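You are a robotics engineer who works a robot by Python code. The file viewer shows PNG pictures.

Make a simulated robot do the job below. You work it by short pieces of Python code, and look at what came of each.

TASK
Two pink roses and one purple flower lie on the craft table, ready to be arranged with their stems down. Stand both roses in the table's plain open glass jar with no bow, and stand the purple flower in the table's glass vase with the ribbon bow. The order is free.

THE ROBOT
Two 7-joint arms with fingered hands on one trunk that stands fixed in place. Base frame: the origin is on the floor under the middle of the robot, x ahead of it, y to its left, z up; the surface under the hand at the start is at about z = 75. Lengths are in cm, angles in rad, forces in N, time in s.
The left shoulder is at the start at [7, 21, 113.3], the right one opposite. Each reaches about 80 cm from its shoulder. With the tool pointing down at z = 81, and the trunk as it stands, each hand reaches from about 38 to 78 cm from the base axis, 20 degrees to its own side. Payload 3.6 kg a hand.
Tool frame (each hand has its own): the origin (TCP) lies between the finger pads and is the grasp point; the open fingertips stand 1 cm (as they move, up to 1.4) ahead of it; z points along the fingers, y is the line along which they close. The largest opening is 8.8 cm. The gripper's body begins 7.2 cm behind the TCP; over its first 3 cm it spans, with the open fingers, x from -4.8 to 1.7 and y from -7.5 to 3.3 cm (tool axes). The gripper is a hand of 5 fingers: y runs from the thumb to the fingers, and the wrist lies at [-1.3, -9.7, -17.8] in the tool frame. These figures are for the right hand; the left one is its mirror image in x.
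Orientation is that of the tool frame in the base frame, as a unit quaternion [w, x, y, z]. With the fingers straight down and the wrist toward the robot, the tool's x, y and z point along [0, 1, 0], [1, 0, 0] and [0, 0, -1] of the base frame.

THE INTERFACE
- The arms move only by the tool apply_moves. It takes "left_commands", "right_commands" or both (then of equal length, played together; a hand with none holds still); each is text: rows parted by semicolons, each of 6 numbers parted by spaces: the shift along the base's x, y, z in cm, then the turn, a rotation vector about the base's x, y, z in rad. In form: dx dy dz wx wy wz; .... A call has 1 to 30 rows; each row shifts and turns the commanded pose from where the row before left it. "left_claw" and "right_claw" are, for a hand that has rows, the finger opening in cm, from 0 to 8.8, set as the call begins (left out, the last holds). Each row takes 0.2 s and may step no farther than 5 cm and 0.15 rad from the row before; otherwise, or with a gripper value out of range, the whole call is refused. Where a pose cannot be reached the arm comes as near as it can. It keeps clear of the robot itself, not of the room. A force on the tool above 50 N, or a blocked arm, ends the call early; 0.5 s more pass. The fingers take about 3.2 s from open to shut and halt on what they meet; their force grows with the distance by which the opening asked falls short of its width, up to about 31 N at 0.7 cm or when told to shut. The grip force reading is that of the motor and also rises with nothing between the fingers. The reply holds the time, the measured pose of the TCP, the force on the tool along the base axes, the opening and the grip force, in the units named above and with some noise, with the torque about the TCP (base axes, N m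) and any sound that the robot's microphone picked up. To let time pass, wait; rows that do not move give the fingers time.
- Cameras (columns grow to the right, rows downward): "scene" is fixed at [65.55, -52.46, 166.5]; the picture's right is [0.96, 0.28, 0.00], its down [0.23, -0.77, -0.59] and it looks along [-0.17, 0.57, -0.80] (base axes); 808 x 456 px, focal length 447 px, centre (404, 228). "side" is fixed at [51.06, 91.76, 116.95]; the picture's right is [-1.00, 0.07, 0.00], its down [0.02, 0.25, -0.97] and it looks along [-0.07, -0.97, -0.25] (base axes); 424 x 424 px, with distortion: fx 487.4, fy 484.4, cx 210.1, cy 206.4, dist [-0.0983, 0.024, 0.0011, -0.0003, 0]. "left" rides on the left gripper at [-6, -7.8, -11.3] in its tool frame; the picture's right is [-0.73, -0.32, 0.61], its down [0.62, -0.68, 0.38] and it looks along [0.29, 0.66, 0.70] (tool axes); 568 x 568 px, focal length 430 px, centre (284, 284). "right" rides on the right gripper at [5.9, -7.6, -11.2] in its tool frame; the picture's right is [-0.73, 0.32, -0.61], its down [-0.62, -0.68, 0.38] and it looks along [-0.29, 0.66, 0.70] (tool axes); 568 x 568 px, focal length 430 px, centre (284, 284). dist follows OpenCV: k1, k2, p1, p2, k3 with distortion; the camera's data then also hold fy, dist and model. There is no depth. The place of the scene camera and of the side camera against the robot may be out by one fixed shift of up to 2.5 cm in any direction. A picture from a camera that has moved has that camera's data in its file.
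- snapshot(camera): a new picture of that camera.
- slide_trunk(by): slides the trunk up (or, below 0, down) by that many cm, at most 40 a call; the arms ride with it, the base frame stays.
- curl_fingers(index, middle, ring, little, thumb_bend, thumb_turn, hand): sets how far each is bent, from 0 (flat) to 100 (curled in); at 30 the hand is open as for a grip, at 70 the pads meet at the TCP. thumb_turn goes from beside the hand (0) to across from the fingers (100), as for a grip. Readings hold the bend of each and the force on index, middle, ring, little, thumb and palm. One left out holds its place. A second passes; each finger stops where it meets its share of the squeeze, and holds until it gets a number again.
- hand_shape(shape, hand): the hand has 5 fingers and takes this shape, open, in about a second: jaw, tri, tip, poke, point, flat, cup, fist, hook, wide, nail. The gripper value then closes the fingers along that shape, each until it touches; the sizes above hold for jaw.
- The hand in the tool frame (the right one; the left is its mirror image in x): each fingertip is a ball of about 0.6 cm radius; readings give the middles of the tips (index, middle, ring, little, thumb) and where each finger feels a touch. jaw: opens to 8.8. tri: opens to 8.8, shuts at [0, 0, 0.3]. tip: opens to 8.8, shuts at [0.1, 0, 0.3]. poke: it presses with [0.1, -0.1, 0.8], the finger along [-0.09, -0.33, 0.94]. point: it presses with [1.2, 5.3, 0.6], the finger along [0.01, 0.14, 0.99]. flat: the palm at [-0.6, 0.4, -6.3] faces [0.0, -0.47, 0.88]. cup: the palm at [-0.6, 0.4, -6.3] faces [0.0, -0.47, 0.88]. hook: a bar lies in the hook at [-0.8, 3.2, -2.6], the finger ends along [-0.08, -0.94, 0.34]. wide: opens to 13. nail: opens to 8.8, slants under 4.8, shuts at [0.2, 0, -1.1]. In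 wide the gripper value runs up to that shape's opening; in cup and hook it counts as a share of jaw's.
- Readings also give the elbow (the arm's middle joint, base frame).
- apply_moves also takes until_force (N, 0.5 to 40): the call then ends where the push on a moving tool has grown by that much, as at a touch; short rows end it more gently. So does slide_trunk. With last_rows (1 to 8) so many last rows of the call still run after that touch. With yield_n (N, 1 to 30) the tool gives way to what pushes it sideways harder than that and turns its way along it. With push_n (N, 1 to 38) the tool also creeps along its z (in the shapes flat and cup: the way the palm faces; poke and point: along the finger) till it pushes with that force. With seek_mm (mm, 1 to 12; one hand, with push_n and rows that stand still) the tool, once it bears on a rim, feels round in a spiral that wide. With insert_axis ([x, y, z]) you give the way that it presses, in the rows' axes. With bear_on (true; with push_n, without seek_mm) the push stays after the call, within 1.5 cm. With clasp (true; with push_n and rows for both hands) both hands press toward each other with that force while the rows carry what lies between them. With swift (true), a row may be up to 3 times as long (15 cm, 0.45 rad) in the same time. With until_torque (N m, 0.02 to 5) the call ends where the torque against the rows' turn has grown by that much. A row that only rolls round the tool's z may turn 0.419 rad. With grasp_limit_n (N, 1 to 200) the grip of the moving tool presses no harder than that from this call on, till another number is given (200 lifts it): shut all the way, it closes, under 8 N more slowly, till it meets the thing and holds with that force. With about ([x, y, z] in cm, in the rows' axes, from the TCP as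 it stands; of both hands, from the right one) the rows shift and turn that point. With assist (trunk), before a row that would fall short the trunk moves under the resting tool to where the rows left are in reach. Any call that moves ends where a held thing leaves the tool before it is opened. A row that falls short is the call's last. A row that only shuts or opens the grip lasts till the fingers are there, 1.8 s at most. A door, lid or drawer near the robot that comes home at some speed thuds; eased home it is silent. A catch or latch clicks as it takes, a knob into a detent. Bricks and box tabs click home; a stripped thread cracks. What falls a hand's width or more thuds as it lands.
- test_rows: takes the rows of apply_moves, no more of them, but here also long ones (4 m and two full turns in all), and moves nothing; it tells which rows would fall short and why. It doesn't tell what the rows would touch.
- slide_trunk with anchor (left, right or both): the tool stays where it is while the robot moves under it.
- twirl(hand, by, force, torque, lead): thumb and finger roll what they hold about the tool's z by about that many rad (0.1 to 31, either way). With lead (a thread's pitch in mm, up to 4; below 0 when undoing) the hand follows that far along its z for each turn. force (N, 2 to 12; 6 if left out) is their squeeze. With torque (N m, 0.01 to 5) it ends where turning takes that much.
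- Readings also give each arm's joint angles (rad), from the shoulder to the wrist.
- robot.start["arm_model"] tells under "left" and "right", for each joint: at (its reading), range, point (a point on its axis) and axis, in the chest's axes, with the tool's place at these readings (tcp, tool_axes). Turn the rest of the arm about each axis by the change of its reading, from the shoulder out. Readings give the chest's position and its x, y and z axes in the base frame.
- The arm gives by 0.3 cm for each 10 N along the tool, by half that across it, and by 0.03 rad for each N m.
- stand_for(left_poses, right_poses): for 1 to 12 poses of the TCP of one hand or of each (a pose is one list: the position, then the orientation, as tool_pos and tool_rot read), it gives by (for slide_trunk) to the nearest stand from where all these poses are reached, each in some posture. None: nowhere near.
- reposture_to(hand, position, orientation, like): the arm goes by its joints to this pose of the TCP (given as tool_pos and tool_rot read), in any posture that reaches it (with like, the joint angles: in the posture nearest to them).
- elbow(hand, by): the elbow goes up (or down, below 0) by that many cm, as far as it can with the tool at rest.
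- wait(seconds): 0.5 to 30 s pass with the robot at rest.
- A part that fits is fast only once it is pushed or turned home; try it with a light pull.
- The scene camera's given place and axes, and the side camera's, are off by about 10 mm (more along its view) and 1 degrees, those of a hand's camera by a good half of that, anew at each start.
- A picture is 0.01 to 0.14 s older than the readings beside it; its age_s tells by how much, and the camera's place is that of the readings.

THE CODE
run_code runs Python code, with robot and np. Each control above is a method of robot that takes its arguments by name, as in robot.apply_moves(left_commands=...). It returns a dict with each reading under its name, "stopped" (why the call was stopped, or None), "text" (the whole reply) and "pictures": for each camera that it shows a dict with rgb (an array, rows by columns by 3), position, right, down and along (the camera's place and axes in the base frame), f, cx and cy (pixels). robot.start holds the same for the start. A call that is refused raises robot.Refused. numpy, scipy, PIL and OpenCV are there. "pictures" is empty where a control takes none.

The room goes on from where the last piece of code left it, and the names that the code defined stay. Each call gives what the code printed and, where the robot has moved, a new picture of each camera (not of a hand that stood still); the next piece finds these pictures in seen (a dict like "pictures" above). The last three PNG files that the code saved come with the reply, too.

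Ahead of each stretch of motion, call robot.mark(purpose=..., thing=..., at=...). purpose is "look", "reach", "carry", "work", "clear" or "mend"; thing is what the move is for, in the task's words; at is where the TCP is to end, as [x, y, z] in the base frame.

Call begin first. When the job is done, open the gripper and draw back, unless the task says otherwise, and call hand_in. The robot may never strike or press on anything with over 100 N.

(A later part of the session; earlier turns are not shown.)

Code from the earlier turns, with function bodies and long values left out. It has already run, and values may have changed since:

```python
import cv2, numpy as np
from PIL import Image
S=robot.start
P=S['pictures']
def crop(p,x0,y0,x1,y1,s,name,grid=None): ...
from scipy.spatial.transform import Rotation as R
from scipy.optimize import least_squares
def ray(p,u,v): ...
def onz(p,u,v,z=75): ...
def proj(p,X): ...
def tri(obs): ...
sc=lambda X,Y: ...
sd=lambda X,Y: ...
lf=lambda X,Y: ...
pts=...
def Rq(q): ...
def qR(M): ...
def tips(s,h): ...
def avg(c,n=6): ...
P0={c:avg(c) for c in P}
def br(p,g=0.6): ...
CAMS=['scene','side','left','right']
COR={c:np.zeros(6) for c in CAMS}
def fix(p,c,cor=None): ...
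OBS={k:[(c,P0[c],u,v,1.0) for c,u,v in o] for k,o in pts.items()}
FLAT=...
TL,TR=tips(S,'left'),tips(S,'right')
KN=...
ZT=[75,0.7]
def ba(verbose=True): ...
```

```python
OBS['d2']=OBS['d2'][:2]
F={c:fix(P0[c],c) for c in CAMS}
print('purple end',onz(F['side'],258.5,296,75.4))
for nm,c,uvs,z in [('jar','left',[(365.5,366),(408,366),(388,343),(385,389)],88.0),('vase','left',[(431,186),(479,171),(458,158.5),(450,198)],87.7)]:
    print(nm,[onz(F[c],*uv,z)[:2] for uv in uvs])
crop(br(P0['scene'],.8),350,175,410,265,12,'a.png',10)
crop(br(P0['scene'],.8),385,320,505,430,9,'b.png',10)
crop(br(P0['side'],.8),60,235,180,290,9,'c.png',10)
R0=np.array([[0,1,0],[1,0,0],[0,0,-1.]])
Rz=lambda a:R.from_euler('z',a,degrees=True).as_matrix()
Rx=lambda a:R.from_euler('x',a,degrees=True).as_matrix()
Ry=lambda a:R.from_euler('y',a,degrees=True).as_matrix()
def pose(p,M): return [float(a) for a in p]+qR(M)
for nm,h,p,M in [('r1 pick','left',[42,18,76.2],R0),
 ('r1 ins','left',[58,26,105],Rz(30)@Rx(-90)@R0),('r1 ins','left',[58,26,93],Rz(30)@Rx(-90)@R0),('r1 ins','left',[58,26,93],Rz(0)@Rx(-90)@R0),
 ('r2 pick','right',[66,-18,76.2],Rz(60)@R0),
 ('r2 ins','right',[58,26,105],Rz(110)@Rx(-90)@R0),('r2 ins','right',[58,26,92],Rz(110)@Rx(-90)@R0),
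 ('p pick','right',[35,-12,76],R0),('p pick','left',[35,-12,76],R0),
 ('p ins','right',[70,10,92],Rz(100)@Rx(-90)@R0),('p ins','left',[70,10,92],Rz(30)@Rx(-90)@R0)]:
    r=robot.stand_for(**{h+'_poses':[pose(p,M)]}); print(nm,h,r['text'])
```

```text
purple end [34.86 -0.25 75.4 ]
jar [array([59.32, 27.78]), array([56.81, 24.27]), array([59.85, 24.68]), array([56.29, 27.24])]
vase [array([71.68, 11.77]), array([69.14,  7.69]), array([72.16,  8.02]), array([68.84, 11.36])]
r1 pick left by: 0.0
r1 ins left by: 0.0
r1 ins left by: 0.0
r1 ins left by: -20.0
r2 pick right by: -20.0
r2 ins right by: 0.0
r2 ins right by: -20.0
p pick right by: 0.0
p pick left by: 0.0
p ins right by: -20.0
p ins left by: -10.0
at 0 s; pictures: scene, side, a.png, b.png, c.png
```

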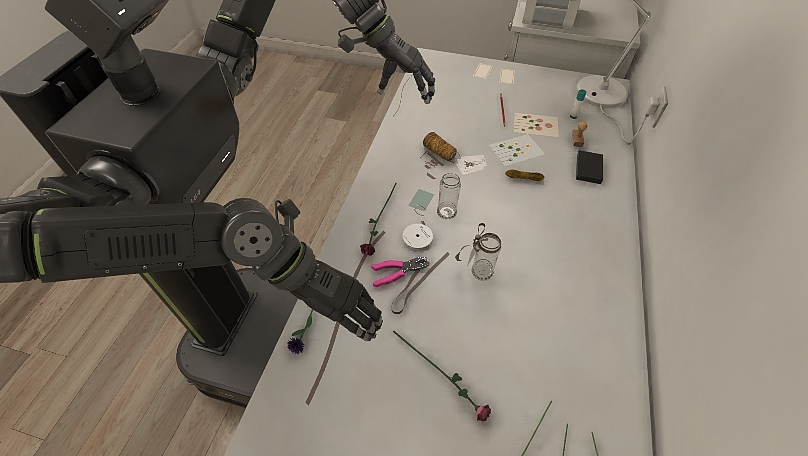

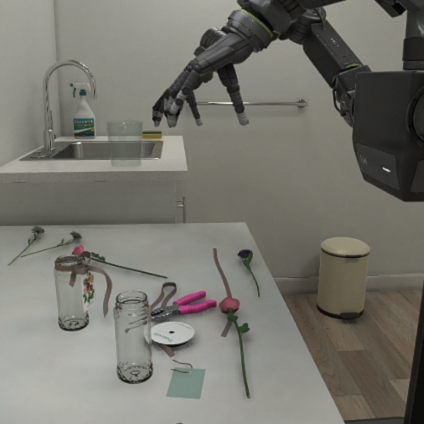

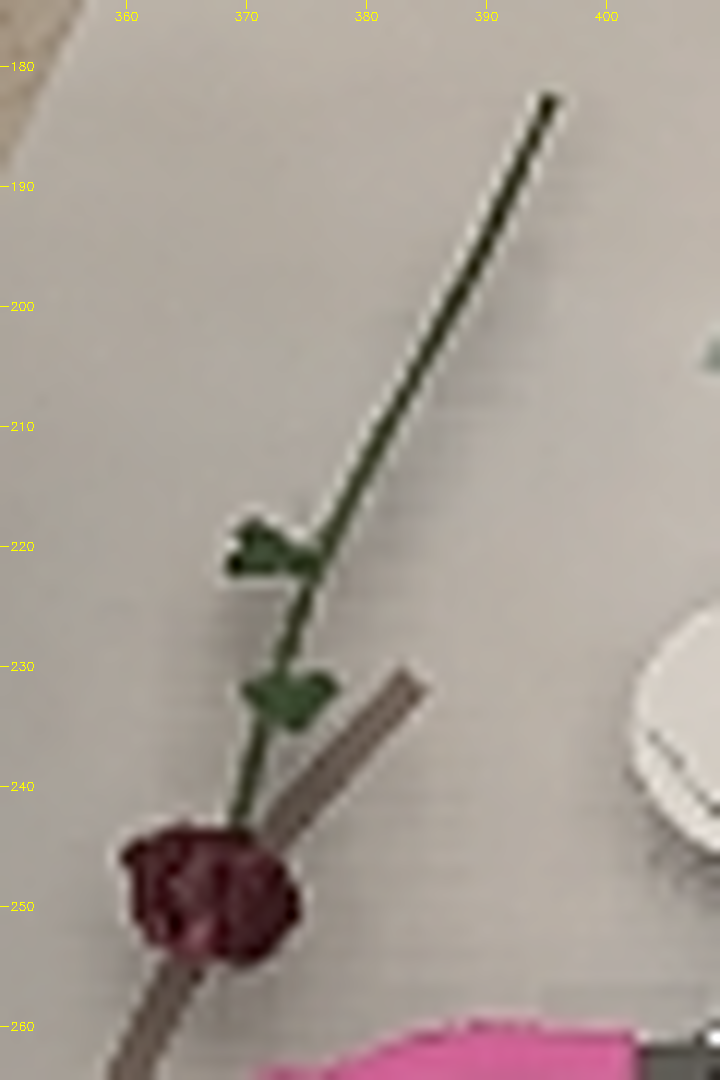

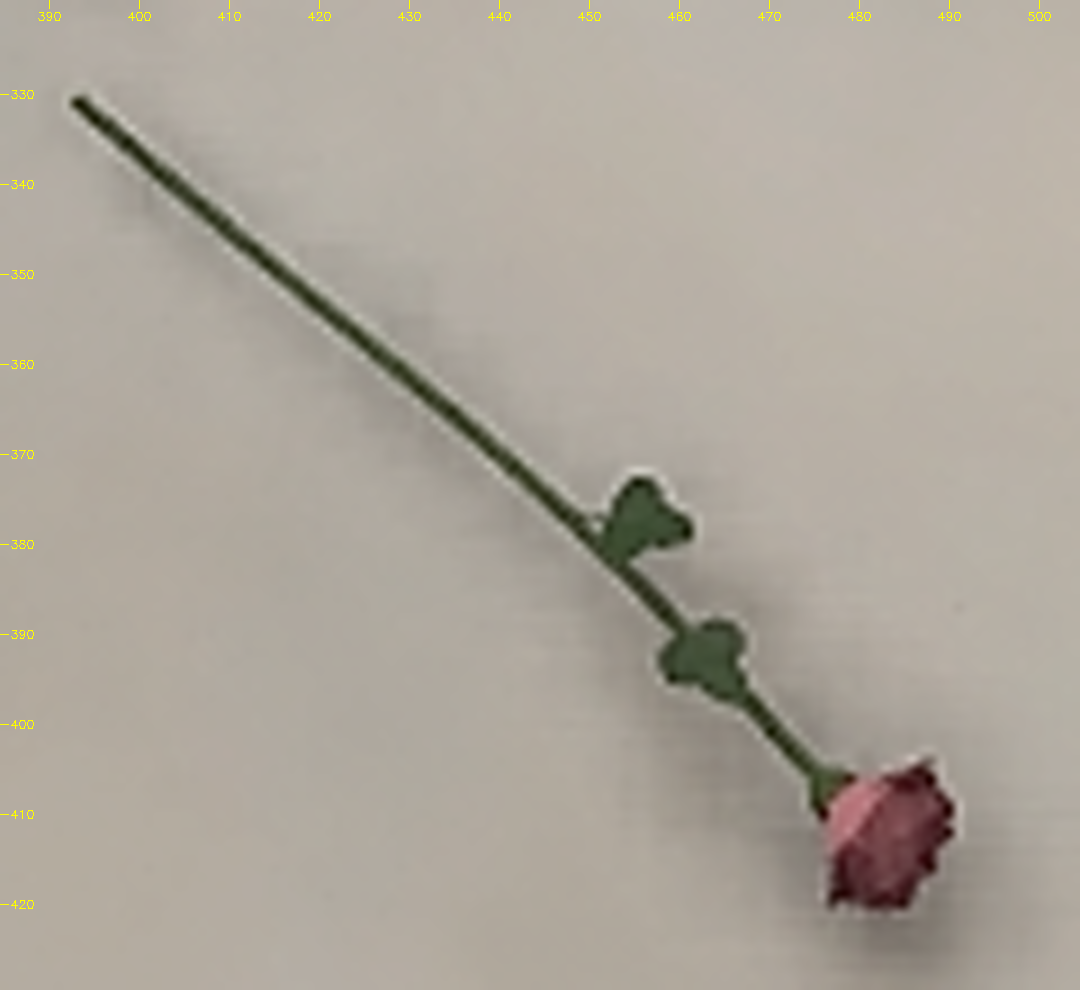

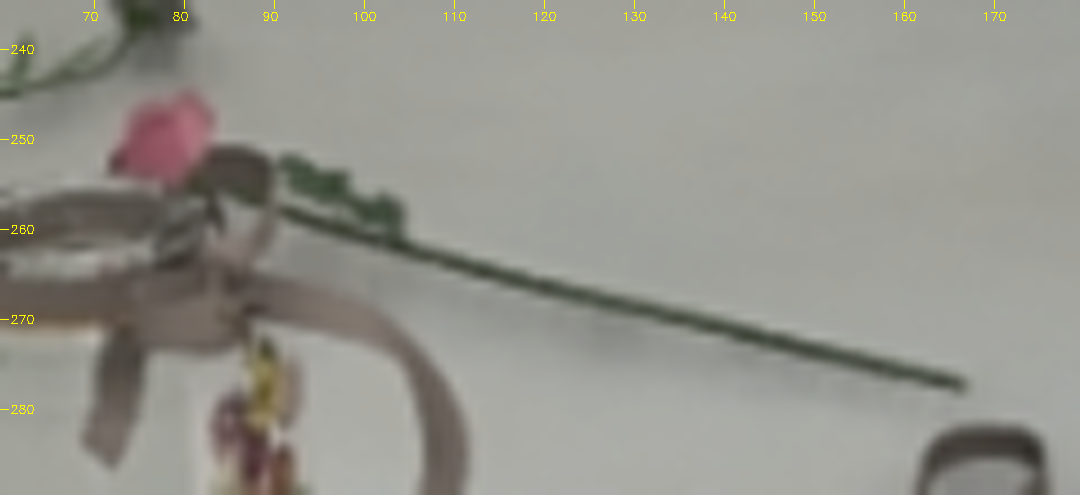

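```python
def curve(pa,uva,pb,uvb):
    # for every point of polyline a find depth where it falls on polyline b
    uvb=np.array(uvb,float); t=np.linspace(0,len(uvb)-1,1500)
    B=np.c_[np.interp(t,range(len(uvb)),uvb[:,0]),np.interp(t,range(len(uvb)),uvb[:,1])]
    out=[]
    for uv in uva:
        best=min((tri([(pa,*uv),(pb,*b)]) for b in B[::3]),key=lambda r:r[1].sum())
        out.append(np.r_[best[0],best[1].sum()])
    return np.array(out)
s2=[(385+x/9,320+y/9) for x,y in[(78,103),(200,200),(300,283),(400,368),(500,453),(585,527),(680,628),(760,713),(820,782)]]
d2=[(60+x/9,235+y/9) for x,y in[(965,385),(800,346),(700,322),(600,299),(500,275),(400,246),(290,215)]]
r2=[(x/3,140+y/3) for x,y in[(0,538),(100,501),(200,463),(300,426),(350,410),(430,391),(500,376),(535,368)]]
print(curve(F['scene'],s2,F['side'],d2)); print(curve(F['right'],r2,F['side'],d2))
s1=[(350+x/12,175+y/12) for x,y in[(551,100),(490,235),(420,370),(350,505),(315,575),(283,665),(260,740),(238,825)]]
for uv,z in zip(s1,[75.4,75.7,76,76.3,76.5,76.7,76.9,77.1]): print(onz(F['scene'],*uv,z))
d1=[(200+x/7,230+y/7) for x,y in[(340,1170),(320,1070),(303,950),(292,850),(282,760),(265,690),(245,640),(210,560)]]
l1=[(330+480/3,130+1314/3),(330+600/3,130+1262/3),(330+714/3,130+1217/3)]
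print(curve(F['left'],l1,F['scene'],s1));print(curve(F['left'],l1,F['side'],d1))
print('leaf1',tri([(F['scene'],350+258/12,175+550/12),(F['side'],200+315/7,230+688/7)]))
print('leaf2',tri([(F['scene'],350+290/12,175+700/12),(F['side'],200+228/7,230+615/7)]))
AM=S['arm_model']
def fk(h,q,chest):
    m=AM[h];M=np.eye(3);t=np.zeros(3);J=[];A=[]
    for i in range(7):
        p=np.array(m['point'][i]);a=np.array(m['axis'][i]);a=a/np.linalg.norm(a)
        J.append(M@p+t+chest);A.append(M@a)
        Q=R.from_rotvec(a*(q[i]-m['at'][i])).as_matrix()
        t=M@(p-Q@p)+t;M=M@Q
    return M@np.array(m['tcp'])+t+chest, M@np.array(m['tool_axes']).T, np.array(J),np.array(A)
def ik(h,p,M,q0,chest,w=0.3):
    lo,hi=np.array(AM[h]['range']).T
    def f(q):
        a,B,J,A=fk(h,q,chest); return np.r_[a-p,30*R.from_matrix(B@M.T).as_rotvec(),w*(q-q0)]
    s=least_squares(f,np.clip(q0,lo+1e-3,hi-1e-3),bounds=(lo,hi))
    return s.x,np.linalg.norm(s.fun[:6])
print(fk('left',S['left_joint angles'],np.array(S['chest position']))[:3])
```

```text
[[ 53.77 -11.09  75.35   0.  ]
 [ 57.37 -12.86  75.6    0.01]
 [ 60.24 -14.33  75.77   0.01]
 [ 63.03 -15.79  75.9    0.  ]
 [ 65.74 -17.22  76.05   0.  ]
 [ 67.98 -18.47  76.25   0.  ]
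 [ 70.51 -20.17  76.34   0.02]
 [ 72.26 -21.56  76.21   0.63]
 [ 73.15 -22.68  75.84   1.99]]
[[ 57.28 -13.08  75.47   0.02]
 [ 59.92 -14.41  75.65   0.01]
 [ 62.88 -15.86  75.83   0.01]
 [ 66.11 -17.49  76.05   0.  ]
 [ 67.78 -18.43  76.19   0.01]
 [ 70.47 -20.21  76.3    0.02]
 [ 72.41 -21.9   76.37   1.  ]
 [ 73.02 -22.72  76.43   2.19]]
[41.83 32.62 75.4 ]
[41.73 27.84 75.7 ]
[41.44 23.21 76.  ]
[41.17 18.79 76.3 ]
[41.08 16.55 76.5 ]
[41.22 13.85 76.7 ]
[41.42 11.66 76.9 ]
[41.71  9.29 77.1 ]
[[41.87 30.65 75.8   0.01]
 [41.67 26.63 75.83  0.  ]
 [41.4  23.11 75.89  0.01]]
[[41.86 30.6  75.97  0.  ]
 [41.66 26.58 76.07  0.  ]
 [41.4  23.1  76.    0.  ]]
leaf1 (array([39.97, 16.33, 77.23]), array([0.08, 0.08]))
leaf2 (array([41.78, 12.58, 77.29]), array([0.04, 0.04]))
(array([ 46.87,  22.57, 113.44]), array([[-0.,  1.,  0.],
       [ 1.,  0., -0.],
       [-0.,  0., -1.]]), array([[  6.97,  14.23, 113.44],
       [  6.97,  21.02, 113.44],
       [  8.53,  27.81, 119.46],
       [ 14.81,  42.54, 134.05],
       [ 23.13,  37.46, 134.44],
       [ 37.12,  23.83, 131.19],
       [ 40.45,  23.83, 126.8 ]]))
at 0 s; pictures: none, as the robot has not moved
```

```python
def rows_long(p,M,way):
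    out=[]
    for p2,M2 in way:
        p2=np.array(p2,float); out.append(np.r_[p2-p,R.from_matrix(M2@M.T).as_rotvec()]); p,M=p2,M2
    return out
txt=lambda rows:'; '.join(' '.join('%.4f'%v for v in r) for r in rows)
UP=lambda a:Rz(a)@Rx(-90)@R0
pl,Ml=np.array(S['left_tool_pos']),Rq(S['left_tool_rot'])
pr,Mr=np.array(S['right_tool_pos']),Rq(S['right_tool_rot'])
for yaw in(20,35,50):
    way=[([41.2,19,82],R0),([41.2,19,76.3],R0),([41.2,19,83],R0),([52,24,106],UP(yaw)),([58,26,105],UP(yaw)),([58,26,90.5],UP(yaw))]
    print(yaw,robot.test_rows(left_commands=txt(rows_long(pl,Ml,way)))['text'])
for yaw in(90,110):
    way=[([66,-17.4,82],Rz(62)@R0),([66,-17.4,76.3],Rz(62)@R0),([66,-17.4,83],Rz(62)@R0),([56,5,106],UP(yaw)),([58,26,105],UP(yaw)),([58,26,90.5],UP(yaw))]
    print(yaw,robot.test_rows(right_commands=txt(rows_long(pr,Mr,way)))['text'])
rng=np.random.default_rng(0)
def sim(h,p,M,q,way,dz,n=8,show=True):
    ch=np.array(S['chest position'])+[0,0,dz]; q=np.array(q)
    lo,hi=np.array(AM[h]['range']).T
    for p2,M2 in way:
        p2=np.array(p2,float);rv=R.from_matrix(M2@M.T).as_rotvec();E=0
        for t in np.linspace(0,1,n+1)[1:]:
            q,e=ik(h,p+t*(p2-p),R.from_rotvec(rv*t).as_matrix()@M,q+0.03*((lo+hi)/2-q),ch);E=max(E,e)
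        p,M=p2,M2; J=fk(h,q,ch)[2]
        print(p2,'q',q,'err %.2f'%E,'elbow',J[3].round(),'wr',J[5].round())
for dz in(-10,-18):
    print(dz)
    way=[([66,-17.4,76.3],Rz(62)@R0),([56,5,106],UP(100)),([58,26,105],UP(100)),([58,26,90.5],UP(100)),([50,15,95],UP(100)),([35,-12,90],R0),([35,-12,76.3],R0),([55,0,105],UP(90)),([70,10,90],UP(90))]
    sim('right',pr+[0,0,dz],Mr,S['right_joint angles'],way,dz)
```

```text
20 left hand would fall short: row 2, 4, 5, 6 (row 2: joint 1, 2 at its end (1 is at the shoulder); short by 3.0 cm and 0.0 rad; another posture of the arm reaches the last pose; with assist the robot looks for a place from which the rows are in reach)
left fingertips at the last pose, as now bent (base frame): [[62.6, 27.5, 91.1], [62.7, 27.4, 89.7], [62.6, 27.7, 88.3], [61.8, 29.2, 87.0], [53.2, 24.2, 90.6]]
35 left hand would fall short: row 2, 4, 5, 6 (row 2: joint 1, 2 at its end (1 is at the shoulder); short by 3.0 cm and 0.0 rad; another posture of the arm reaches the last pose; with assist the robot looks for a place from which the rows are in reach)
left fingertips at the last pose, as now bent (base frame): [[62.0, 28.7, 91.1], [62.2, 28.6, 89.7], [62.0, 28.9, 88.3], [60.9, 30.1, 87.0], [53.9, 23.0, 90.6]]
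50 left hand would fall short: row 2, 4, 5, 6 (row 2: joint 1, 2 at its end (1 is at the shoulder); short by 3.0 cm and 0.0 rad; another posture of the arm reaches the last pose; with assist the robot looks for a place from which the rows are in reach)
left fingertips at the last pose, as now bent (base frame): [[61.2, 29.6, 91.1], [61.3, 29.7, 89.7], [61.1, 29.8, 88.3], [59.7, 30.7, 87.0], [54.8, 22.1, 90.6]]
90 right hand would fall short: row 1, 2, 3, 4, 5, 6 (row 1: joint 1, 7 at its end (1 is at the shoulder); short by 14.3 cm and 0.489 rad; another posture of the arm reaches the last pose; with assist the robot looks for a place from which the rows are in reach)
right fingertips at the last pose, as now bent (base frame): [[58.1, 30.7, 90.0], [58.2, 30.8, 91.4], [57.9, 30.8, 92.8], [56.3, 30.6, 94.1], [58.0, 20.8, 90.5]]
110 right hand would fall short: row 1, 2, 3, 4, 5, 6 (row 1: joint 1, 7 at its end (1 is at the shoulder); short by 14.3 cm and 0.489 rad; another posture of the arm reaches the last pose; with assist the robot looks for a place from which the rows are in reach)
right fingertips at the last pose, as now bent (base frame): [[56.4, 30.5, 90.0], [56.5, 30.6, 91.4], [56.2, 30.5, 92.8], [54.8, 29.8, 94.1], [59.7, 21.2, 90.5]]
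-10
[ 66.  -17.4  76.3] q [-1.15  2.57  0.58  1.64 -1.58  0.11 -3.  ] err 10.78 elbow [ 32. -36. 112.] wr [ 51. -23.  94.]
[ 56.   5. 106.] q [-1.15  2.57  1.35  2.03 -2.86  0.58 -3.  ] err 6.87 elbow [ 32. -35. 114.] wr [ 40.  -7. 111.]
[ 58.  26. 105.] q [-1.15  2.57  1.38  2.03 -2.86  0.41 -3.  ] err 20.05 elbow [ 32. -35. 114.] wr [ 40.  -7. 112.]
[58.  26.  90.5] q [-1.15  2.57  1.22  2.07 -2.86  0.39 -3.  ] err 24.44 elbow [ 32. -35. 114.] wr [ 40.  -8. 107.]
[50. 15. 95.] q [-1.15  2.57  1.28  2.23 -2.86  0.63 -2.98] err 22.90 elbow [ 32. -35. 114.] wr [ 35.  -7. 107.]
[ 35. -12.  90.] q [-0.86  2.42  1.11  2.51 -1.83  1.3  -1.34] err 11.42 elbow [ 27. -39. 119.] wr [ 29. -12. 109.]
[ 35.  -12.   76.3] q [-1.15  2.57  0.71  2.51 -2.49  1.21 -0.95] err 3.54 elbow [ 32. -36. 112.] wr [ 28. -14.  94.]
[ 55.   0. 105.] q [-1.15  2.48  1.34  2.18 -2.86  0.82 -3.  ] err 3.34 elbow [ 31. -38. 113.] wr [ 37.  -9. 110.]
[70. 10. 90.] q [-1.15  2.57  1.1   1.82 -2.86  0.36 -2.98] err 17.95 elbow [ 32. -36. 113.] wr [ 47. -12. 106.]
-18
[ 66.  -17.4  76.3] q [-1.15  2.51  0.82  1.63 -1.57  0.37 -3.  ] err 11.45 elbow [ 32. -37. 104.] wr [ 52. -21.  91.]
[ 56.   5. 106.] q [-1.05  2.57  1.36  1.98 -2.86  0.52 -2.96] err 8.32 elbow [ 31. -35. 109.] wr [ 40.  -8. 107.]
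[ 58.  26. 105.] q [-1.15  2.57  1.46  2.   -2.86  0.4  -3.  ] err 19.30 elbow [ 32. -35. 106.] wr [ 40.  -7. 106.]
[58.  26.  90.5] q [-1.15  2.57  1.3   2.06 -2.86  0.4  -3.  ] err 21.60 elbow [ 32. -35. 106.] wr [ 40.  -7. 101.]
[50. 15. 95.] q [-1.15  2.57  1.38  2.21 -2.86  0.65 -2.99] err 20.01 elbow [ 32. -35. 106.] wr [ 35.  -6. 102.]
[ 35. -12.  90.] q [-0.66  2.32  1.24  2.51 -1.56  1.35 -1.48] err 8.02 elbow [ 22. -42. 113.] wr [ 26. -13. 108.]
[ 35.  -12.   76.3] q [-0.9   2.57  0.87  2.51 -2.08  1.16 -1.12] err 3.53 elbow [ 29. -36. 111.] wr [ 29. -12.  95.]
[ 55.   0. 105.] q [-0.97  2.49  1.28  2.13 -2.86  0.74 -2.9 ] err 2.61 elbow [ 29. -38. 110.] wr [ 37. -10. 106.]
[70. 10. 90.] q [-1.15  2.57  1.19  1.79 -2.86  0.37 -3.  ] err 14.40 elbow [ 32. -35. 106.] wr [ 47. -11. 100.]
at 0 s; pictures: scene, side
```

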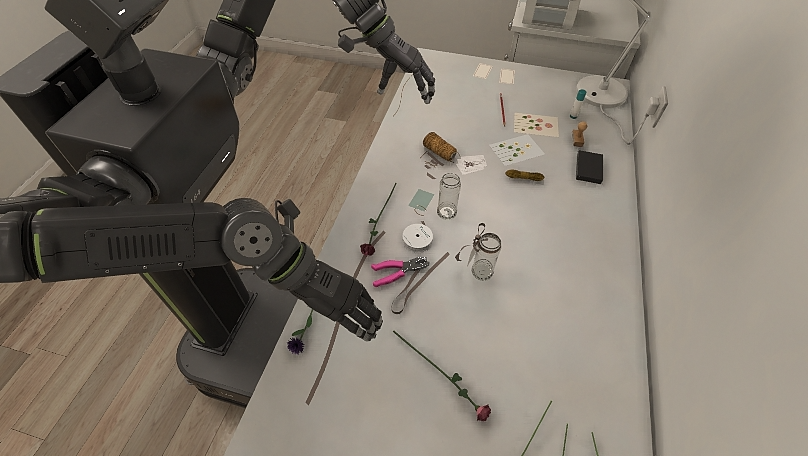

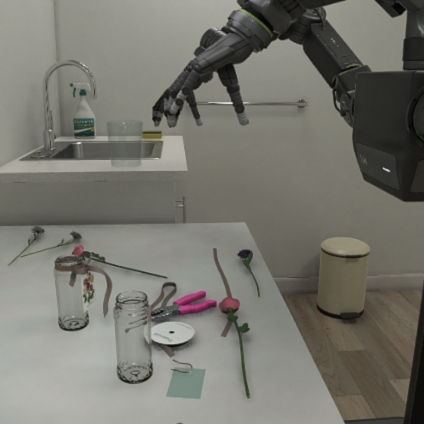

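```python
import time
def rot(a,t):
    K=np.array([[0,-a[2],a[1]],[a[2],0,-a[0]],[-a[1],a[0],0]]);return np.eye(3)+np.sin(t)*K+(1-np.cos(t))*K@K
MD={h:dict(P=np.array(AM[h]['point']),A=np.array(AM[h]['axis'])/np.linalg.norm(AM[h]['axis'],axis=1)[:,None],at=np.array(AM[h]['at']),tcp=np.array(AM[h]['tcp']),T=np.array(AM[h]['tool_axes']).T,lo=np.array(AM[h]['range'])[:,0],hi=np.array(AM[h]['range'])[:,1]) for h in AM}
def fk(h,q,chest):
    m=MD[h];M=np.eye(3);t=np.zeros(3);J=np.zeros((7,3));A=np.zeros((7,3))
    for i in range(7):
        p=m['P'][i];a=m['A'][i];J[i]=M@p+t+chest;A[i]=M@a
        Q=rot(a,q[i]-m['at'][i]);t=M@(p-Q@p)+t;M=M@Q
    return M@m['tcp']+t+chest,M@m['T'],J,A
def ik(h,p,M,q,ch,it=40,k=0.1):
    m=MD[h];lo,hi=m['lo'],m['hi'];q=np.array(q,float)
    for i in range(it):
        a,B,J,A=fk(h,q,ch);e=np.r_[p-a,25*R.from_matrix(M@B.T).as_rotvec()]
        Jm=np.r_[np.cross(A,a-J).T,25*A.T]
        Ji=Jm.T@np.linalg.inv(Jm@Jm.T+1.0*np.eye(6))
        g=np.exp(-(q-lo)/.25)-np.exp(-(hi-q)/.25)
        n=np.linalg.svd(Jm)[2][-1]
        d=Ji@e+(k if i<it-3 else 0)*n*(n@g); d*=min(1,.4/(np.abs(d).max()+1e-9))
        q=np.clip(q+d,lo,hi)
    return q,np.linalg.norm(e)
CH=np.array(S['chest position'])
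def fam(h,p,M,dz,N=30):
    m=MD[h];out=[]
    for i in range(N):
        q,e=ik(h,np.array(p,float),M,rng.uniform(m['lo'],m['hi']),CH+[0,0,dz],80,.3)
        if e<.1 and all(np.abs(q-o).max()>.5 for o in out): out.append(q)
    for q in out:
        J=fk(h,q,CH+[0,0,dz])[2];print('   ',q,'marg %.2f'%min((q-m['lo']).min(),(m['hi']-q).min()),'el',J[3].round(),'wr',J[5].round())
    return out
t=time.time()
for dz in(-5,-15):
  for nm,h,p,M in [('r1 pick','left',[41.2,19,76.2],R0),('r1 ins','left',[58,26,91],UP(35)),('r2 pick','right',[66,-17.4,76.2],Rz(62)@R0),('r2 ins','right',[58,26,91],UP(100)),('p pick','right',[35,-12,76],R0),('p pick','left',[35,-12,76],R0),('p ins','right',[70,10,91],UP(85)),('p ins','left',[70,10,91],UP(35))]:
    print(dz,nm,h);fam(h,p,M,dz)
print(time.time()-t)
```

```text
-5 r1 pick left
    [ 1.19  1.09 -1.74  2.35 -2.73  1.25 -1.63] marg 0.14 el [ 22.  47. 102.] wr [32. 20. 94.]
    [ 1.38  1.07 -1.95  2.35  0.42 -1.21  1.61] marg 0.16 el [ 24.  47. 104.] wr [32. 20. 94.]
    [ 0.9   1.09 -1.42  2.35  0.4  -1.3   1.38] marg 0.11 el [20. 47. 98.] wr [32. 20. 94.]
    [-1.15  2.46  0.44  2.35  0.36 -0.99  2.19] marg 0.00 el [ 30.  39. 116.] wr [32. 20. 94.]
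-5 r1 ins left
    [ 0.11  0.86 -0.25  1.86  0.31 -0.13  2.13] marg 0.65 el [12. 44. 88.] wr [40. 35. 90.]
    [ 0.07  0.5   0.07  1.86  1.12 -0.42  1.02] marg 0.65 el [12. 36. 82.] wr [40. 35. 90.]
    [ 0.43  1.16 -0.8   1.86  2.08  0.32  0.63] marg 0.65 el [15. 48. 96.] wr [40. 35. 90.]
    [ 1.07  1.26 -1.6   1.86 -1.13 -0.55 -2.24] marg 0.65 el [ 18.  49. 103.] wr [40. 35. 90.]
    [ 0.06  0.66 -0.05  1.86 -2.13  0.28 -1.88] marg 0.65 el [11. 40. 84.] wr [40. 35. 90.]
    [ 0.85  1.25 -1.32  1.86  2.01  0.48  0.84] marg 0.65 el [ 17.  49. 101.] wr [40. 35. 90.]
-5 r2 pick right
    [ 1.54 -0.2   2.23  0.76  1.78  1.18  1.31] marg 0.20 el [ 37. -17. 106.] wr [ 63. -27.  94.]
    [ 1.27  0.46 -1.45  0.76  1.94 -0.96 -1.01] marg 0.46 el [ 35. -32. 100.] wr [ 63. -27.  94.]
    [ 1.38  0.46 -1.76  0.76 -0.9   0.86  2.06] marg 0.55 el [ 35. -32. 103.] wr [ 63. -27.  94.]
    [ 1.53 -0.2   2.22  0.76 -1.35 -1.19 -1.83] marg 0.20 el [ 37. -17. 106.] wr [ 63. -27.  94.]
-5 r2 ins right
    [ 0.98 -0.13 -1.37  1.26 -0.53 -0.49 -0.12] marg 0.27 el [ 32. -14.  92.] wr [42. 13. 92.]
    [ 1.36 -0.15 -1.87  1.26  2.63  0.7  -2.64] marg 0.23 el [ 36. -14. 102.] wr [42. 13. 92.]
-5 p pick right
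    [ 1.68  0.6  -2.38  2.49 -2.74  1.4  -0.93] marg 0.01 el [ 34. -37. 109.] wr [ 25. -13.  94.]
-5 p pick left
    [ 1.8  -0.33 -2.2   1.9  -2.12  1.28 -0.7 ] marg 0.07 el [ 35.   9. 113.] wr [ 25. -11.  94.]
    [ 1.77 -0.31 -2.19  1.9   1.   -1.31  2.42] marg 0.09 el [ 35.   9. 113.] wr [ 25. -11.  94.]
-5 p ins right
    [ 1.15  0.13 -1.46  1.2  -0.58 -0.52  0.2 ] marg 0.53 el [ 35. -22.  96.] wr [51.  2. 92.]
    [ 1.39  0.11 -1.84  1.2   2.6   0.65 -2.57] marg 0.27 el [ 37. -22. 102.] wr [51.  2. 92.]
    [ 0.59 -0.36 -0.27  1.2  -2.76  0.34  1.07] marg 0.04 el [25. -9. 86.] wr [51.  2. 92.]
    [ 0.86  0.02 -0.97  1.2   2.72  0.36  2.67] marg 0.14 el [ 31. -19.  90.] wr [51.  2. 92.]
    [ 0.77 -0.05 -0.79  1.2  -0.26 -0.32 -0.83] marg 0.35 el [ 30. -17.  88.] wr [51.  2. 92.]
-5 p ins left
    [ 0.55  0.29 -0.44  1.45  0.2  -0.28  1.84] marg 0.70 el [25. 29. 84.] wr [52. 19. 90.]
    [ 1.33  0.65 -1.82  1.45 -0.73 -0.67 -2.45] marg 0.55 el [ 32.  37. 102.] wr [52. 19. 90.]
    [ 1.14  0.66 -1.52  1.45  2.41  0.56  0.48] marg 0.46 el [31. 38. 98.] wr [52. 19. 90.]
    [ 0.48  0.05 -0.12  1.45 -2.52  0.39 -2.06] marg 0.34 el [24. 22. 83.] wr [52. 19. 90.]
-15 r1 pick left
    [ 1.88  1.09 -2.11  2.48  0.78 -1.23  1.58] marg 0.03 el [ 23.  47. 102.] wr [32. 20. 94.]
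    [-0.82  2.31  0.52  2.48  0.75 -0.98  1.87] marg 0.03 el [ 25.  43. 111.] wr [32. 20. 94.]
    [ 1.89  1.09 -2.11  2.48 -2.36  1.23 -1.56] marg 0.03 el [ 23.  47. 102.] wr [32. 20. 94.]
    [-0.83  2.3   0.53  2.48 -2.39  0.98 -1.27] marg 0.03 el [ 25.  43. 111.] wr [32. 20. 94.]
-15 r1 ins left
    [ 1.48  1.36 -1.76  2.02 -0.7  -0.43 -2.54] marg 0.46 el [16. 50. 97.] wr [40. 35. 90.]
    [ 0.21  0.66  0.05  2.02 -2.29  0.58 -1.63] marg 0.49 el [15. 40. 75.] wr [40. 35. 90.]
    [-0.81  2.06  0.31  2.02  2.24  0.73  1.11] marg 0.34 el [ 20.  48. 107.] wr [40. 35. 90.]
    [ 0.21  0.8  -0.04  2.02  0.76 -0.48  1.71] marg 0.49 el [14. 43. 78.] wr [40. 35. 90.]
    [-0.81  2.06  0.3   2.02 -0.9  -0.73 -2.03] marg 0.34 el [ 20.  48. 107.] wr [40. 35. 90.]
    [ 1.38  1.36 -1.65  2.02  2.47  0.42  0.56] marg 0.40 el [16. 50. 97.] wr [40. 35. 90.]
-15 r2 pick right
    [ 1.54  0.55 -1.68  0.93 -1.03  0.99  2.27] marg 0.43 el [ 35. -35.  97.] wr [ 63. -27.  94.]
    [ 1.8  -0.23  2.34  0.93 -1.53 -1.26 -1.8 ] marg 0.16 el [ 37. -16. 103.] wr [ 63. -27.  94.]
    [ 1.52  0.55 -1.65  0.93  2.08 -1.   -0.87] marg 0.41 el [ 35. -35.  97.] wr [ 63. -27.  94.]
    [ 1.8  -0.23  2.34  0.93  1.6   1.25  1.34] marg 0.16 el [ 37. -16. 103.] wr [ 63. -27.  94.]
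-15 r2 ins right
    [ 1.24 -0.1  -1.39  1.39 -0.17 -0.63 -0.24] marg 0.30 el [ 36. -15.  89.] wr [42. 13. 92.]
-15 p pick right
-15 p pick left
    [ 2.17 -0.28 -2.06  2.01 -1.83  1.17 -0.78] marg 0.12 el [ 31.  10. 114.] wr [ 25. -11.  94.]
    [ 2.16 -0.28 -2.05  2.01  1.31 -1.18  2.36] marg 0.12 el [ 32.  10. 113.] wr [ 25. -11.  94.]
-15 p ins right
    [ 1.1   0.09 -1.07  1.34 -0.1  -0.55 -0.56] marg 0.50 el [ 35. -21.  86.] wr [51.  2. 92.]
    [ 1.46  0.18 -1.61  1.34 -0.21 -0.62  0.14] marg 0.58 el [ 37. -24.  95.] wr [51.  2. 92.]
-15 p ins left
    [ 0.61  0.06 -0.13  1.6  -2.73  0.64 -1.78] marg 0.13 el [27. 23. 75.] wr [52. 19. 90.]
    [ 1.68  0.68 -2.01  1.6  -0.43 -0.67 -2.52] marg 0.48 el [ 32.  38. 100.] wr [52. 19. 90.]
    [ 0.67  0.31 -0.4   1.6   0.29 -0.55  1.81] marg 0.71 el [28. 29. 77.] wr [52. 19. 90.]
    [ 1.62  0.7  -1.92  1.6   2.72  0.65  0.54] marg 0.14 el [32. 39. 99.] wr [52. 19. 90.]
30.67788529396057
at 0 s; pictures: none, as the robot has not moved
```

```python
def sim(h,p,M,q,way,dz,n=10):
    ch=CH+[0,0,dz]; q=np.array(q);m=MD[h];p=np.array(p,float)
    for p2,M2 in way:
        p2=np.array(p2,float);rv=R.from_matrix(M2@M.T).as_rotvec();E=0;mg=9;dq=0
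        for t in np.linspace(0,1,n+1)[1:]:
            q2,e=ik(h,p+t*(p2-p),R.from_rotvec(rv*t).as_matrix()@M,q,ch,10,.05);E=max(E,e);dq=max(dq,np.abs(q2-q).max());q=q2
            mg=min(mg,(q-m['lo']).min(),(m['hi']-q).min())
        p,M=p2,M2; J=fk(h,q,ch)[2]
        print('  ',p2,'q',q,'err %.2f mg %.2f dq %.2f'%(E,mg,dq),'el',J[3].round(),'wr',J[5].round())
    return q
qL,e=ik('left',np.array([41.2,19,90.]),R0,[1.38,1.07,-1.95,2.35,.42,-1.21,1.61],CH,60,.2);print(qL,e)
def jpath(h,q0,q1,dz=0):
    for t in np.linspace(0,1,9):
        a,B,J,A=fk(h,np.array(q0)*(1-t)+t*np.array(q1),CH+[0,0,dz]);print('   ',a.round(),'z',B[:,2],'el',J[3].round())
jpath('left',S['left_joint angles'],qL)
for yaw in(35,55,75,90):
    print(yaw);sim('left',[41.2,19,90],R0,qL,[([41.2,19,76.3],R0),([41.2,19,83],R0),([58,26,105],UP(yaw)),([58,26,90.5],UP(yaw))],0)
for dz in(0,-5):
    qR_,e=ik('right',np.array([66,-17.4,90.]),Rz(62)@R0,[1.27,.46,-1.45,.76,1.94,-.96,-1.01],CH+[0,0,dz],60,.2);print(qR_,e)
    if dz==0: jpath('right',S['right_joint angles'],qR_)
    sim('right',[66,-17.4,90],Rz(62)@R0,qR_,[([66,-17.4,76.3],Rz(62)@R0),([56,5,106],UP(100)),([58,26,105],UP(100)),([58,26,90.5],UP(100)),([48,20,95],UP(100)),([35,-12,85],Ry(10)@R0),([35,-12,76.3],Ry(10)@R0),([70,10,105],UP(85)),([70,10,90],UP(85))],dz)
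```

```text
[ 1.82  1.09 -2.09  2.47  0.73 -1.24  1.58] 6.731264458790224e-11
    [ 47.  23. 113.] z [ 0. -0. -1.] el [ 15.  43. 134.]
    [ 45.  32. 112.] z [ 0.04 -0.03 -1.  ] el [ 10.  46. 131.]
    [ 43.  38. 108.] z [ 0.05 -0.11 -0.99] el [  6.  49. 127.]
    [ 42.  39. 103.] z [ 0.04 -0.2  -0.98] el [  6.  51. 121.]
    [42. 36. 98.] z [ 0.02 -0.27 -0.96] el [  7.  52. 116.]
    [42. 30. 94.] z [-0.02 -0.3  -0.95] el [ 10.  52. 113.]
    [42. 25. 92.] z [-0.05 -0.26 -0.96] el [ 15.  51. 112.]
    [42. 21. 91.] z [-0.05 -0.16 -0.99] el [ 20.  49. 113.]
    [41. 19. 90.] z [-0. -0. -1.] el [ 23.  47. 116.]
35
   [41.2 19.  76.3] q [ 1.36  0.99 -2.09  2.24  0.28 -1.13  1.74] err 0.00 mg 0.05 dq 0.05 el [ 25.  45. 108.] wr [32. 20. 94.]
   [41.2 19.  83. ] q [ 1.45  1.08 -1.97  2.38  0.48 -1.22  1.6 ] err 0.00 mg 0.13 dq 0.02 el [ 24.  47. 110.] wr [ 32.  20. 101.]
   [ 58.  26. 105.] q [ 0.41  1.2  -0.53  2.01 -0.14 -0.29  2.93] err 0.56 mg 0.00 dq 0.51 el [ 14.  49. 103.] wr [ 40.  35. 104.]
   [58.  26.  90.5] q [ 0.08  0.78 -0.28  1.73 -0.05  0.    2.39] err 0.00 mg 0.17 dq 0.10 el [12. 42. 91.] wr [40. 35. 89.]
55
   [41.2 19.  76.3] q [ 1.36  0.99 -2.09  2.24  0.28 -1.13  1.74] err 0.00 mg 0.05 dq 0.05 el [ 25.  45. 108.] wr [32. 20. 94.]
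   [41.2 19.  83. ] q [ 1.45  1.08 -1.97  2.38  0.48 -1.22  1.6 ] err 0.00 mg 0.13 dq 0.02 el [ 24.  47. 110.] wr [ 32.  20. 101.]
   [ 58.  26. 105.] q [ 0.6   1.16 -0.8   2.17 -0.31 -0.89  3.  ] err 2.41 mg 0.00 dq 0.43 el [ 17.  48. 103.] wr [ 38.  28. 104.]
   [58.  26.  90.5] q [-0.01  0.49 -0.16  1.88 -0.55 -0.37  2.58] err 0.00 mg 0.02 dq 0.17 el [10. 35. 86.] wr [38. 28. 89.]
75
   [41.2 19.  76.3] q [ 1.36  0.99 -2.09  2.24  0.28 -1.13  1.74] err 0.00 mg 0.05 dq 0.05 el [ 25.  45. 108.] wr [32. 20. 94.]
   [41.2 19.  83. ] q [ 1.45  1.08 -1.97  2.38  0.48 -1.22  1.6 ] err 0.00 mg 0.13 dq 0.02 el [ 24.  47. 110.] wr [ 32.  20. 101.]
   [ 58.  26. 105.] q [ 0.78  0.98 -1.    2.18 -0.39 -1.41  3.  ] err 0.77 mg 0.00 dq 0.30 el [ 22.  45. 101.] wr [ 38.  21. 104.]
   [58.  26.  90.5] q [ 0.05  0.38 -0.3   1.9  -0.94 -0.82  2.8 ] err 0.00 mg 0.02 dq 0.14 el [11. 32. 85.] wr [38. 21. 89.]
90
   [41.2 19.  76.3] q [ 1.36  0.99 -2.09  2.24  0.28 -1.13  1.74] err 0.00 mg 0.05 dq 0.05 el [ 25.  45. 108.] wr [32. 20. 94.]
   [41.2 19.  83. ] q [ 1.45  1.08 -1.97  2.38  0.48 -1.22  1.6 ] err 0.00 mg 0.13 dq 0.02 el [ 24.  47. 110.] wr [ 32.  20. 101.]
   [ 58.  26. 105.] q [ 0.41  0.41 -0.46  2.1  -0.79 -1.41  2.5 ] err 6.84 mg 0.00 dq 0.44 el [21. 32. 88.] wr [ 40.  16. 104.]
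   [58.  26.  90.5] q [ 0.08  0.07 -0.2   1.82 -1.23 -0.91  2.74] err 0.00 mg 0.07 dq 0.08 el [12. 22. 83.] wr [40. 16. 89.]
[ 1.48  0.55 -1.61  0.92  2.04 -1.   -0.87] 7.994865228930192e-10
    [ 51. -25. 109.] z [ 0.  0. -1.] el [ 17. -41. 134.]
    [ 53. -30. 115.] z [ 0.24  0.67 -0.7 ] el [ 12. -46. 130.]
    [ 56. -40. 122.] z [0.6  0.8  0.01] el [  9. -50. 124.]
    [ 58. -53. 121.] z [0.78 0.29 0.55] el [  9. -52. 117.]
    [ 60. -61. 111.] z [ 0.79 -0.37  0.49] el [ 12. -51. 111.]
    [ 64. -58.  97.] z [ 0.73 -0.69 -0.02] el [ 17. -49. 106.]
    [ 68. -46.  88.] z [ 0.59 -0.56 -0.58] el [ 24. -46. 105.]
    [ 68. -31.  86.] z [ 0.33 -0.25 -0.91] el [ 30. -40. 107.]
    [ 66. -17.  90.] z [ 0. -0. -1.] el [ 35. -34. 111.]
   [ 66.  -17.4  76.3] q [ 1.22  0.36 -1.52  0.55  2.09 -0.91 -1.19] err 0.00 mg 0.43 dq 0.07 el [ 35. -29. 103.] wr [ 63. -27.  94.]
   [ 56.   5. 106.] q [ 1.28  0.6  -1.46  2.04 -0.14 -0.6  -0.11] err 0.00 mg 0.48 dq 0.47 el [ 33. -36. 106.] wr [ 40.  -8. 107.]
   [ 58.  26. 105.] q [ 1.28 -0.1  -1.47  1.38 -0.21 -0.64 -0.12] err 0.00 mg 0.31 dq 0.09 el [ 36. -15. 105.] wr [ 42.  13. 106.]
   [58.  26.  90.5] q [ 0.91 -0.16 -1.42  1.12 -0.84 -0.43  0.16] err 0.00 mg 0.24 dq 0.09 el [ 31. -13.  96.] wr [42. 13. 92.]
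   [48. 20. 95.] q [ 0.91  0.12 -1.51  1.8  -0.54 -0.81 -0.16] err 0.00 mg 0.28 dq 0.09 el [ 31. -22.  95.] wr [32.  7. 96.]
   [ 35. -12.  85.] q [-0.14 -0.4  -0.21  2.51 -0.66 -1.41 -0.48] err 17.43 mg 0.00 dq 0.22 el [ 6. -9. 85.] wr [ 28. -13. 104.]
   [ 35.  -12.   76.3] q [-0.31 -0.4  -0.1   2.33 -0.38 -1.41 -0.23] err 16.21 mg 0.00 dq 0.04 el [ 1. -9. 86.] wr [ 28. -14.  95.]
   [ 70.  10. 105.] q [ 0.96  0.01 -0.87  1.34 -0.05 -0.53 -0.84] err 1.75 mg 0.00 dq 0.20 el [ 33. -19.  97.] wr [ 51.   2. 106.]
   [70. 10. 90.] q [ 0.68 -0.12 -0.7   1.04 -0.55 -0.14 -0.69] err 0.00 mg 0.28 dq 0.06 el [ 28. -15.  91.] wr [51.  2. 91.]
[ 1.6   0.56 -1.66  0.95  2.1  -1.05 -0.83] 8.289315149571263e-10
   [ 66.  -17.4  76.3] q [ 1.33  0.47 -1.61  0.76  2.1  -0.91 -1.04] err 0.00 mg 0.39 dq 0.04 el [ 35. -32. 102.] wr [ 63. -27.  94.]
   [ 56.   5. 106.] q [ 1.5   0.61 -1.54  2.06 -0.02 -0.63 -0.04] err 0.00 mg 0.45 dq 0.40 el [ 34. -36. 107.] wr [ 40.  -8. 107.]
   [ 58.  26. 105.] q [ 1.47 -0.09 -1.53  1.41 -0.06 -0.68 -0.05] err 0.00 mg 0.31 dq 0.09 el [ 37. -15. 106.] wr [ 42.  13. 106.]
   [58.  26.  90.5] q [ 1.1  -0.12 -1.53  1.25 -0.57 -0.55  0.11] err 0.00 mg 0.28 dq 0.06 el [ 34. -15.  95.] wr [42. 13. 92.]
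   [48. 20. 95.] q [ 1.09  0.12 -1.55  1.88 -0.38 -0.92 -0.14] err 0.00 mg 0.31 dq 0.08 el [ 34. -22.  94.] wr [32.  7. 96.]
   [ 35. -12.  85.] q [ 0.01 -0.4  -0.34  2.51 -0.98 -1.41 -0.7 ] err 26.13 mg 0.00 dq 0.30 el [10. -8. 81.] wr [ 28. -11. 103.]
   [ 35.  -12.   76.3] q [-0.23 -0.4  -0.15  2.46 -0.5  -1.41 -0.35] err 24.61 mg 0.00 dq 0.06 el [ 3. -9. 80.] wr [ 28. -14.  96.]
   [ 70.  10. 105.] q [ 1.01 -0.02 -0.8   1.36  0.07 -0.62 -0.98] err 8.18 mg 0.00 dq 0.21 el [ 34. -18.  94.] wr [ 51.   2. 106.]
   [70. 10. 90.] q [ 0.76 -0.06 -0.79  1.18 -0.31 -0.29 -0.79] err 0.00 mg 0.34 dq 0.05 el [ 30. -17.  88.] wr [51.  2. 91.]
at 0 s; pictures: none, as the robot has not moved
```

```python
for yaw in(-10,5,20):
    print(yaw);sim('left',[41.2,19,90],R0,qL,[([41.2,19,76.3],R0),([41.2,19,83],R0),([58,26,105],UP(yaw)),([58,26,90.5],UP(yaw))],0)
    print(robot.stand_for(left_poses=[pose([58,26,105],UP(yaw)),pose([58,26,90.5],UP(yaw))])['text'])
qL,e=ik('left',np.array([41.2,19,87.]),R0,[1.38,1.07,-1.95,2.35,.42,-1.21,1.61],CH,60,.1);print(qL,e)
jpath('left',S['left_joint angles'],qL)
```

```text
-10
   [41.2 19.  76.3] q [ 1.36  0.99 -2.09  2.24  0.28 -1.13  1.74] err 0.00 mg 0.05 dq 0.05 el [ 25.  45. 108.] wr [32. 20. 94.]
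   [41.2 19.  83. ] q [ 1.45  1.08 -1.97  2.38  0.48 -1.22  1.6 ] err 0.00 mg 0.13 dq 0.02 el [ 24.  47. 110.] wr [ 32.  20. 101.]
   [ 58.  26. 105.] q [ 0.95  1.04 -0.93  1.27  2.84 -0.97 -0.01] err 0.00 mg 0.01 dq 0.47 el [ 22.  46. 105.] wr [ 52.  45. 104.]
   [58.  26.  90.5] q [ 0.64  0.71 -0.5   0.92  2.48 -1.21 -0.16] err 0.00 mg 0.09 dq 0.10 el [23. 40. 96.] wr [52. 45. 89.]
by: -10.0
5
   [41.2 19.  76.3] q [ 1.36  0.99 -2.09  2.24  0.28 -1.13  1.74] err 0.00 mg 0.05 dq 0.05 el [ 25.  45. 108.] wr [32. 20. 94.]
   [41.2 19.  83. ] q [ 1.45  1.08 -1.97  2.38  0.48 -1.22  1.6 ] err 0.00 mg 0.13 dq 0.02 el [ 24.  47. 110.] wr [ 32.  20. 101.]
   [ 58.  26. 105.] q [ 0.73  1.16 -0.77  1.57  2.82 -0.56  0.02] err 0.00 mg 0.01 dq 0.53 el [ 18.  48. 104.] wr [ 47.  43. 104.]
   [58.  26.  90.5] q [ 0.36  0.74 -0.3   1.28  2.41 -0.83 -0.07] err 0.00 mg 0.12 dq 0.10 el [18. 41. 93.] wr [47. 43. 89.]
by: -10.0
20
   [41.2 19.  76.3] q [ 1.36  0.99 -2.09  2.24  0.28 -1.13  1.74] err 0.00 mg 0.05 dq 0.05 el [ 25.  45. 108.] wr [32. 20. 94.]
   [41.2 19.  83. ] q [ 1.45  1.08 -1.97  2.38  0.48 -1.22  1.6 ] err 0.00 mg 0.13 dq 0.02 el [ 24.  47. 110.] wr [ 32.  20. 101.]
   [ 58.  26. 105.] q [ 1.69  1.31 -2.03  1.81  1.3   0.34  1.78] err 0.01 mg 0.15 dq 0.39 el [ 17.  50. 113.] wr [ 43.  39. 104.]
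   [58.  26.  90.5] q [ 1.23  1.13 -1.92  1.54  1.27  0.66  1.68] err 0.00 mg 0.55 dq 0.05 el [ 21.  48. 107.] wr [43. 39. 89.]
by: 0.0
[ 1.63  1.09 -2.01  2.44  0.62 -1.24  1.58] 2.371363032854664e-10
    [ 47.  23. 113.] z [ 0. -0. -1.] el [ 15.  43. 134.]
    [ 46.  32. 112.] z [ 0.04 -0.02 -1.  ] el [ 10.  46. 131.]
    [ 44.  38. 107.] z [ 0.04 -0.08 -1.  ] el [  7.  49. 127.]
    [ 42.  39. 102.] z [ 0.03 -0.15 -0.99] el [  6.  51. 121.]
    [42. 37. 96.] z [-0.   -0.22 -0.98] el [  7.  52. 117.]
    [42. 32. 92.] z [-0.04 -0.24 -0.97] el [ 10.  52. 113.]
    [42. 26. 89.] z [-0.06 -0.22 -0.97] el [ 15.  51. 111.]
    [42. 22. 88.] z [-0.05 -0.13 -0.99] el [ 19.  49. 111.]
    [41. 19. 87.] z [-0. -0. -1.] el [ 23.  47. 113.]
at 0 s; pictures: scene, side
```

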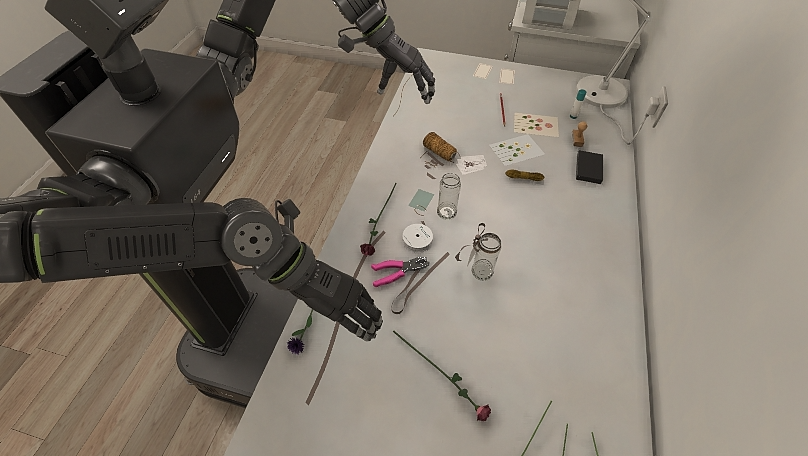

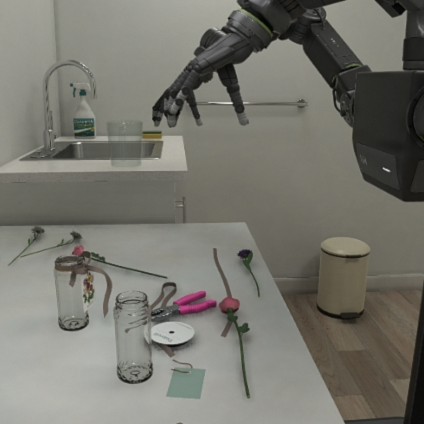

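```python
def show(r,h):
    print('stopped',r['stopped'],'t',r['clock'])
    for k in('tool_pos','tool_rot','wrist_force','grip_width','finger_force','bend','finger forces','fingertips','joint angles','elbow'): print(k,r[h+'_'+k])
    print('chest',r['chest position'])
robot.mark(purpose='reach',thing='first pink rose',at=[41.2,19,76.4])
r=robot.hand_shape(shape='tri',hand='left')
r=robot.reposture_to(hand='left',position=[41.2,19,87],orientation=qR(R0),like=[float(a) for a in qL])
print(r['text'])
```

```text
clock: 5.0
left_tool_pos: [41.23, 18.95, 86.9]
left_tool_rot: [0.0, 0.705, 0.709, 0.001]
left_wrist_force: [0.2, -0.4, 0.9]
left_moment: [-0.01, 0.03, 0.0]
left_grip_width: 8.63
left_finger_force: 0.1
left_shape: tri
left_bend: [31.0, 30.0, 95.0, 96.0, 30.0, 97.0]
left_finger forces: [0.1, 0.0, 0.0, 0.0, 0.1, 0.0]
left_fingertips: [[-0.74, 4.9, 0.2], [0.64, 5.01, 0.35], [2.16, -0.56, -4.6], [3.13, -0.7, -5.18], [0.03, -5.03, 0.09]]
left_joint angles: [1.559, 1.108, -1.927, 2.45, 0.611, -1.279, 1.557]
left_elbow: [22.98, 47.53, 112.22]
right_tool_pos: [51.01, -24.77, 108.85]
right_tool_rot: [0.0, 0.707, 0.707, -0.001]
right_wrist_force: [0.3, -0.5, 0.4]
right_moment: [0.01, 0.02, 0.0]
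right_grip_width: 8.78
right_finger_force: 0.1
right_shape: jaw
right_bend: [30.0, 30.0, 30.0, 30.0, 30.0, 97.0]
right_finger forces: [0.0, 0.0, 0.0, 0.0, 0.0, 0.0]
right_fingertips: [[0.51, 4.92, 0.16], [-0.87, 4.96, 0.25], [-2.32, 5.03, -0.02], [-3.63, 4.84, -1.62], [0.01, -4.99, 0.06]]
right_joint angles: [-0.339, 2.388, 0.422, 2.012, -1.414, 0.77, -2.201]
right_elbow: [16.79, -41.26, 134.4]
trunk travel left (down, up): [-66.9, 27.1]
chest position: [0.3, -0.03, 113.43]
chest axes: [[1.0, 0.0, -0.0022], [0.0, 1.0, 0.0], [0.0022, 0.0, 1.0]]
at 5 s; pictures: scene, left, side
```

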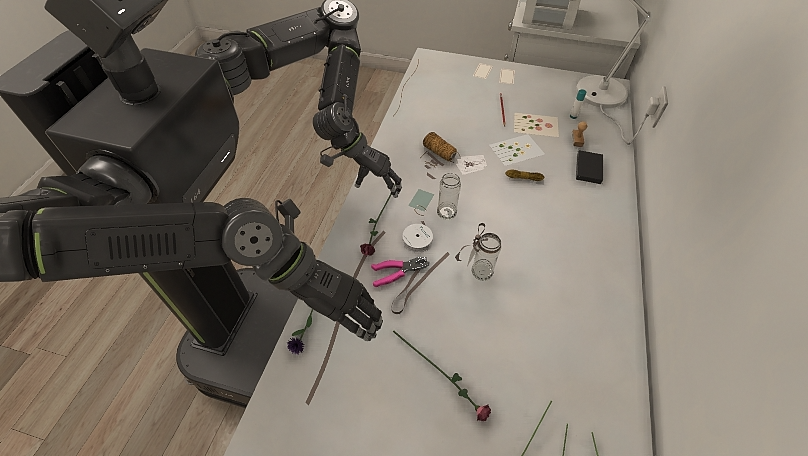

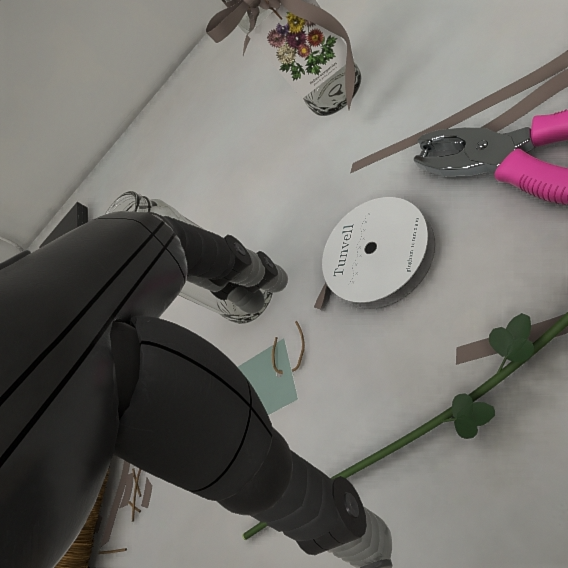

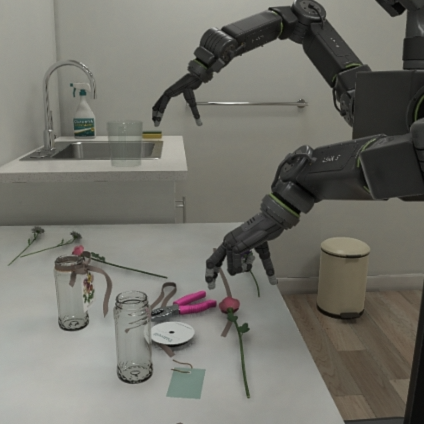

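```python
S1=r;P1={c:avg(c,4) for c in('scene','side','left')}
crop(br(P1['left'],.8),230,290,568,568,3,'a.png',20)
crop(br(P1['left'],.8),280,140,460,330,5,'b.png',20)
a=cv2.resize(br(P1['side'])['rgb'][230:310,190:290],None,fx=7,fy=7,interpolation=cv2.INTER_CUBIC)
b=cv2.resize(br(P1['scene'])['rgb'][140:220,340:420],None,fx=7,fy=7,interpolation=cv2.INTER_CUBIC)
T=tips(r,'left')
for im,c,o in((a,'side',(190,230)),(b,'scene',(340,140))):
    for uv in proj(fix(P1[c],c),T): cv2.circle(im,tuple(int(v) for v in (uv-o)*7),3,(255,0,0),-1)
Image.fromarray(np.hstack([a,b])).save('c.png')
```

```text
at 5 s; pictures: a.png, b.png, c.png
```

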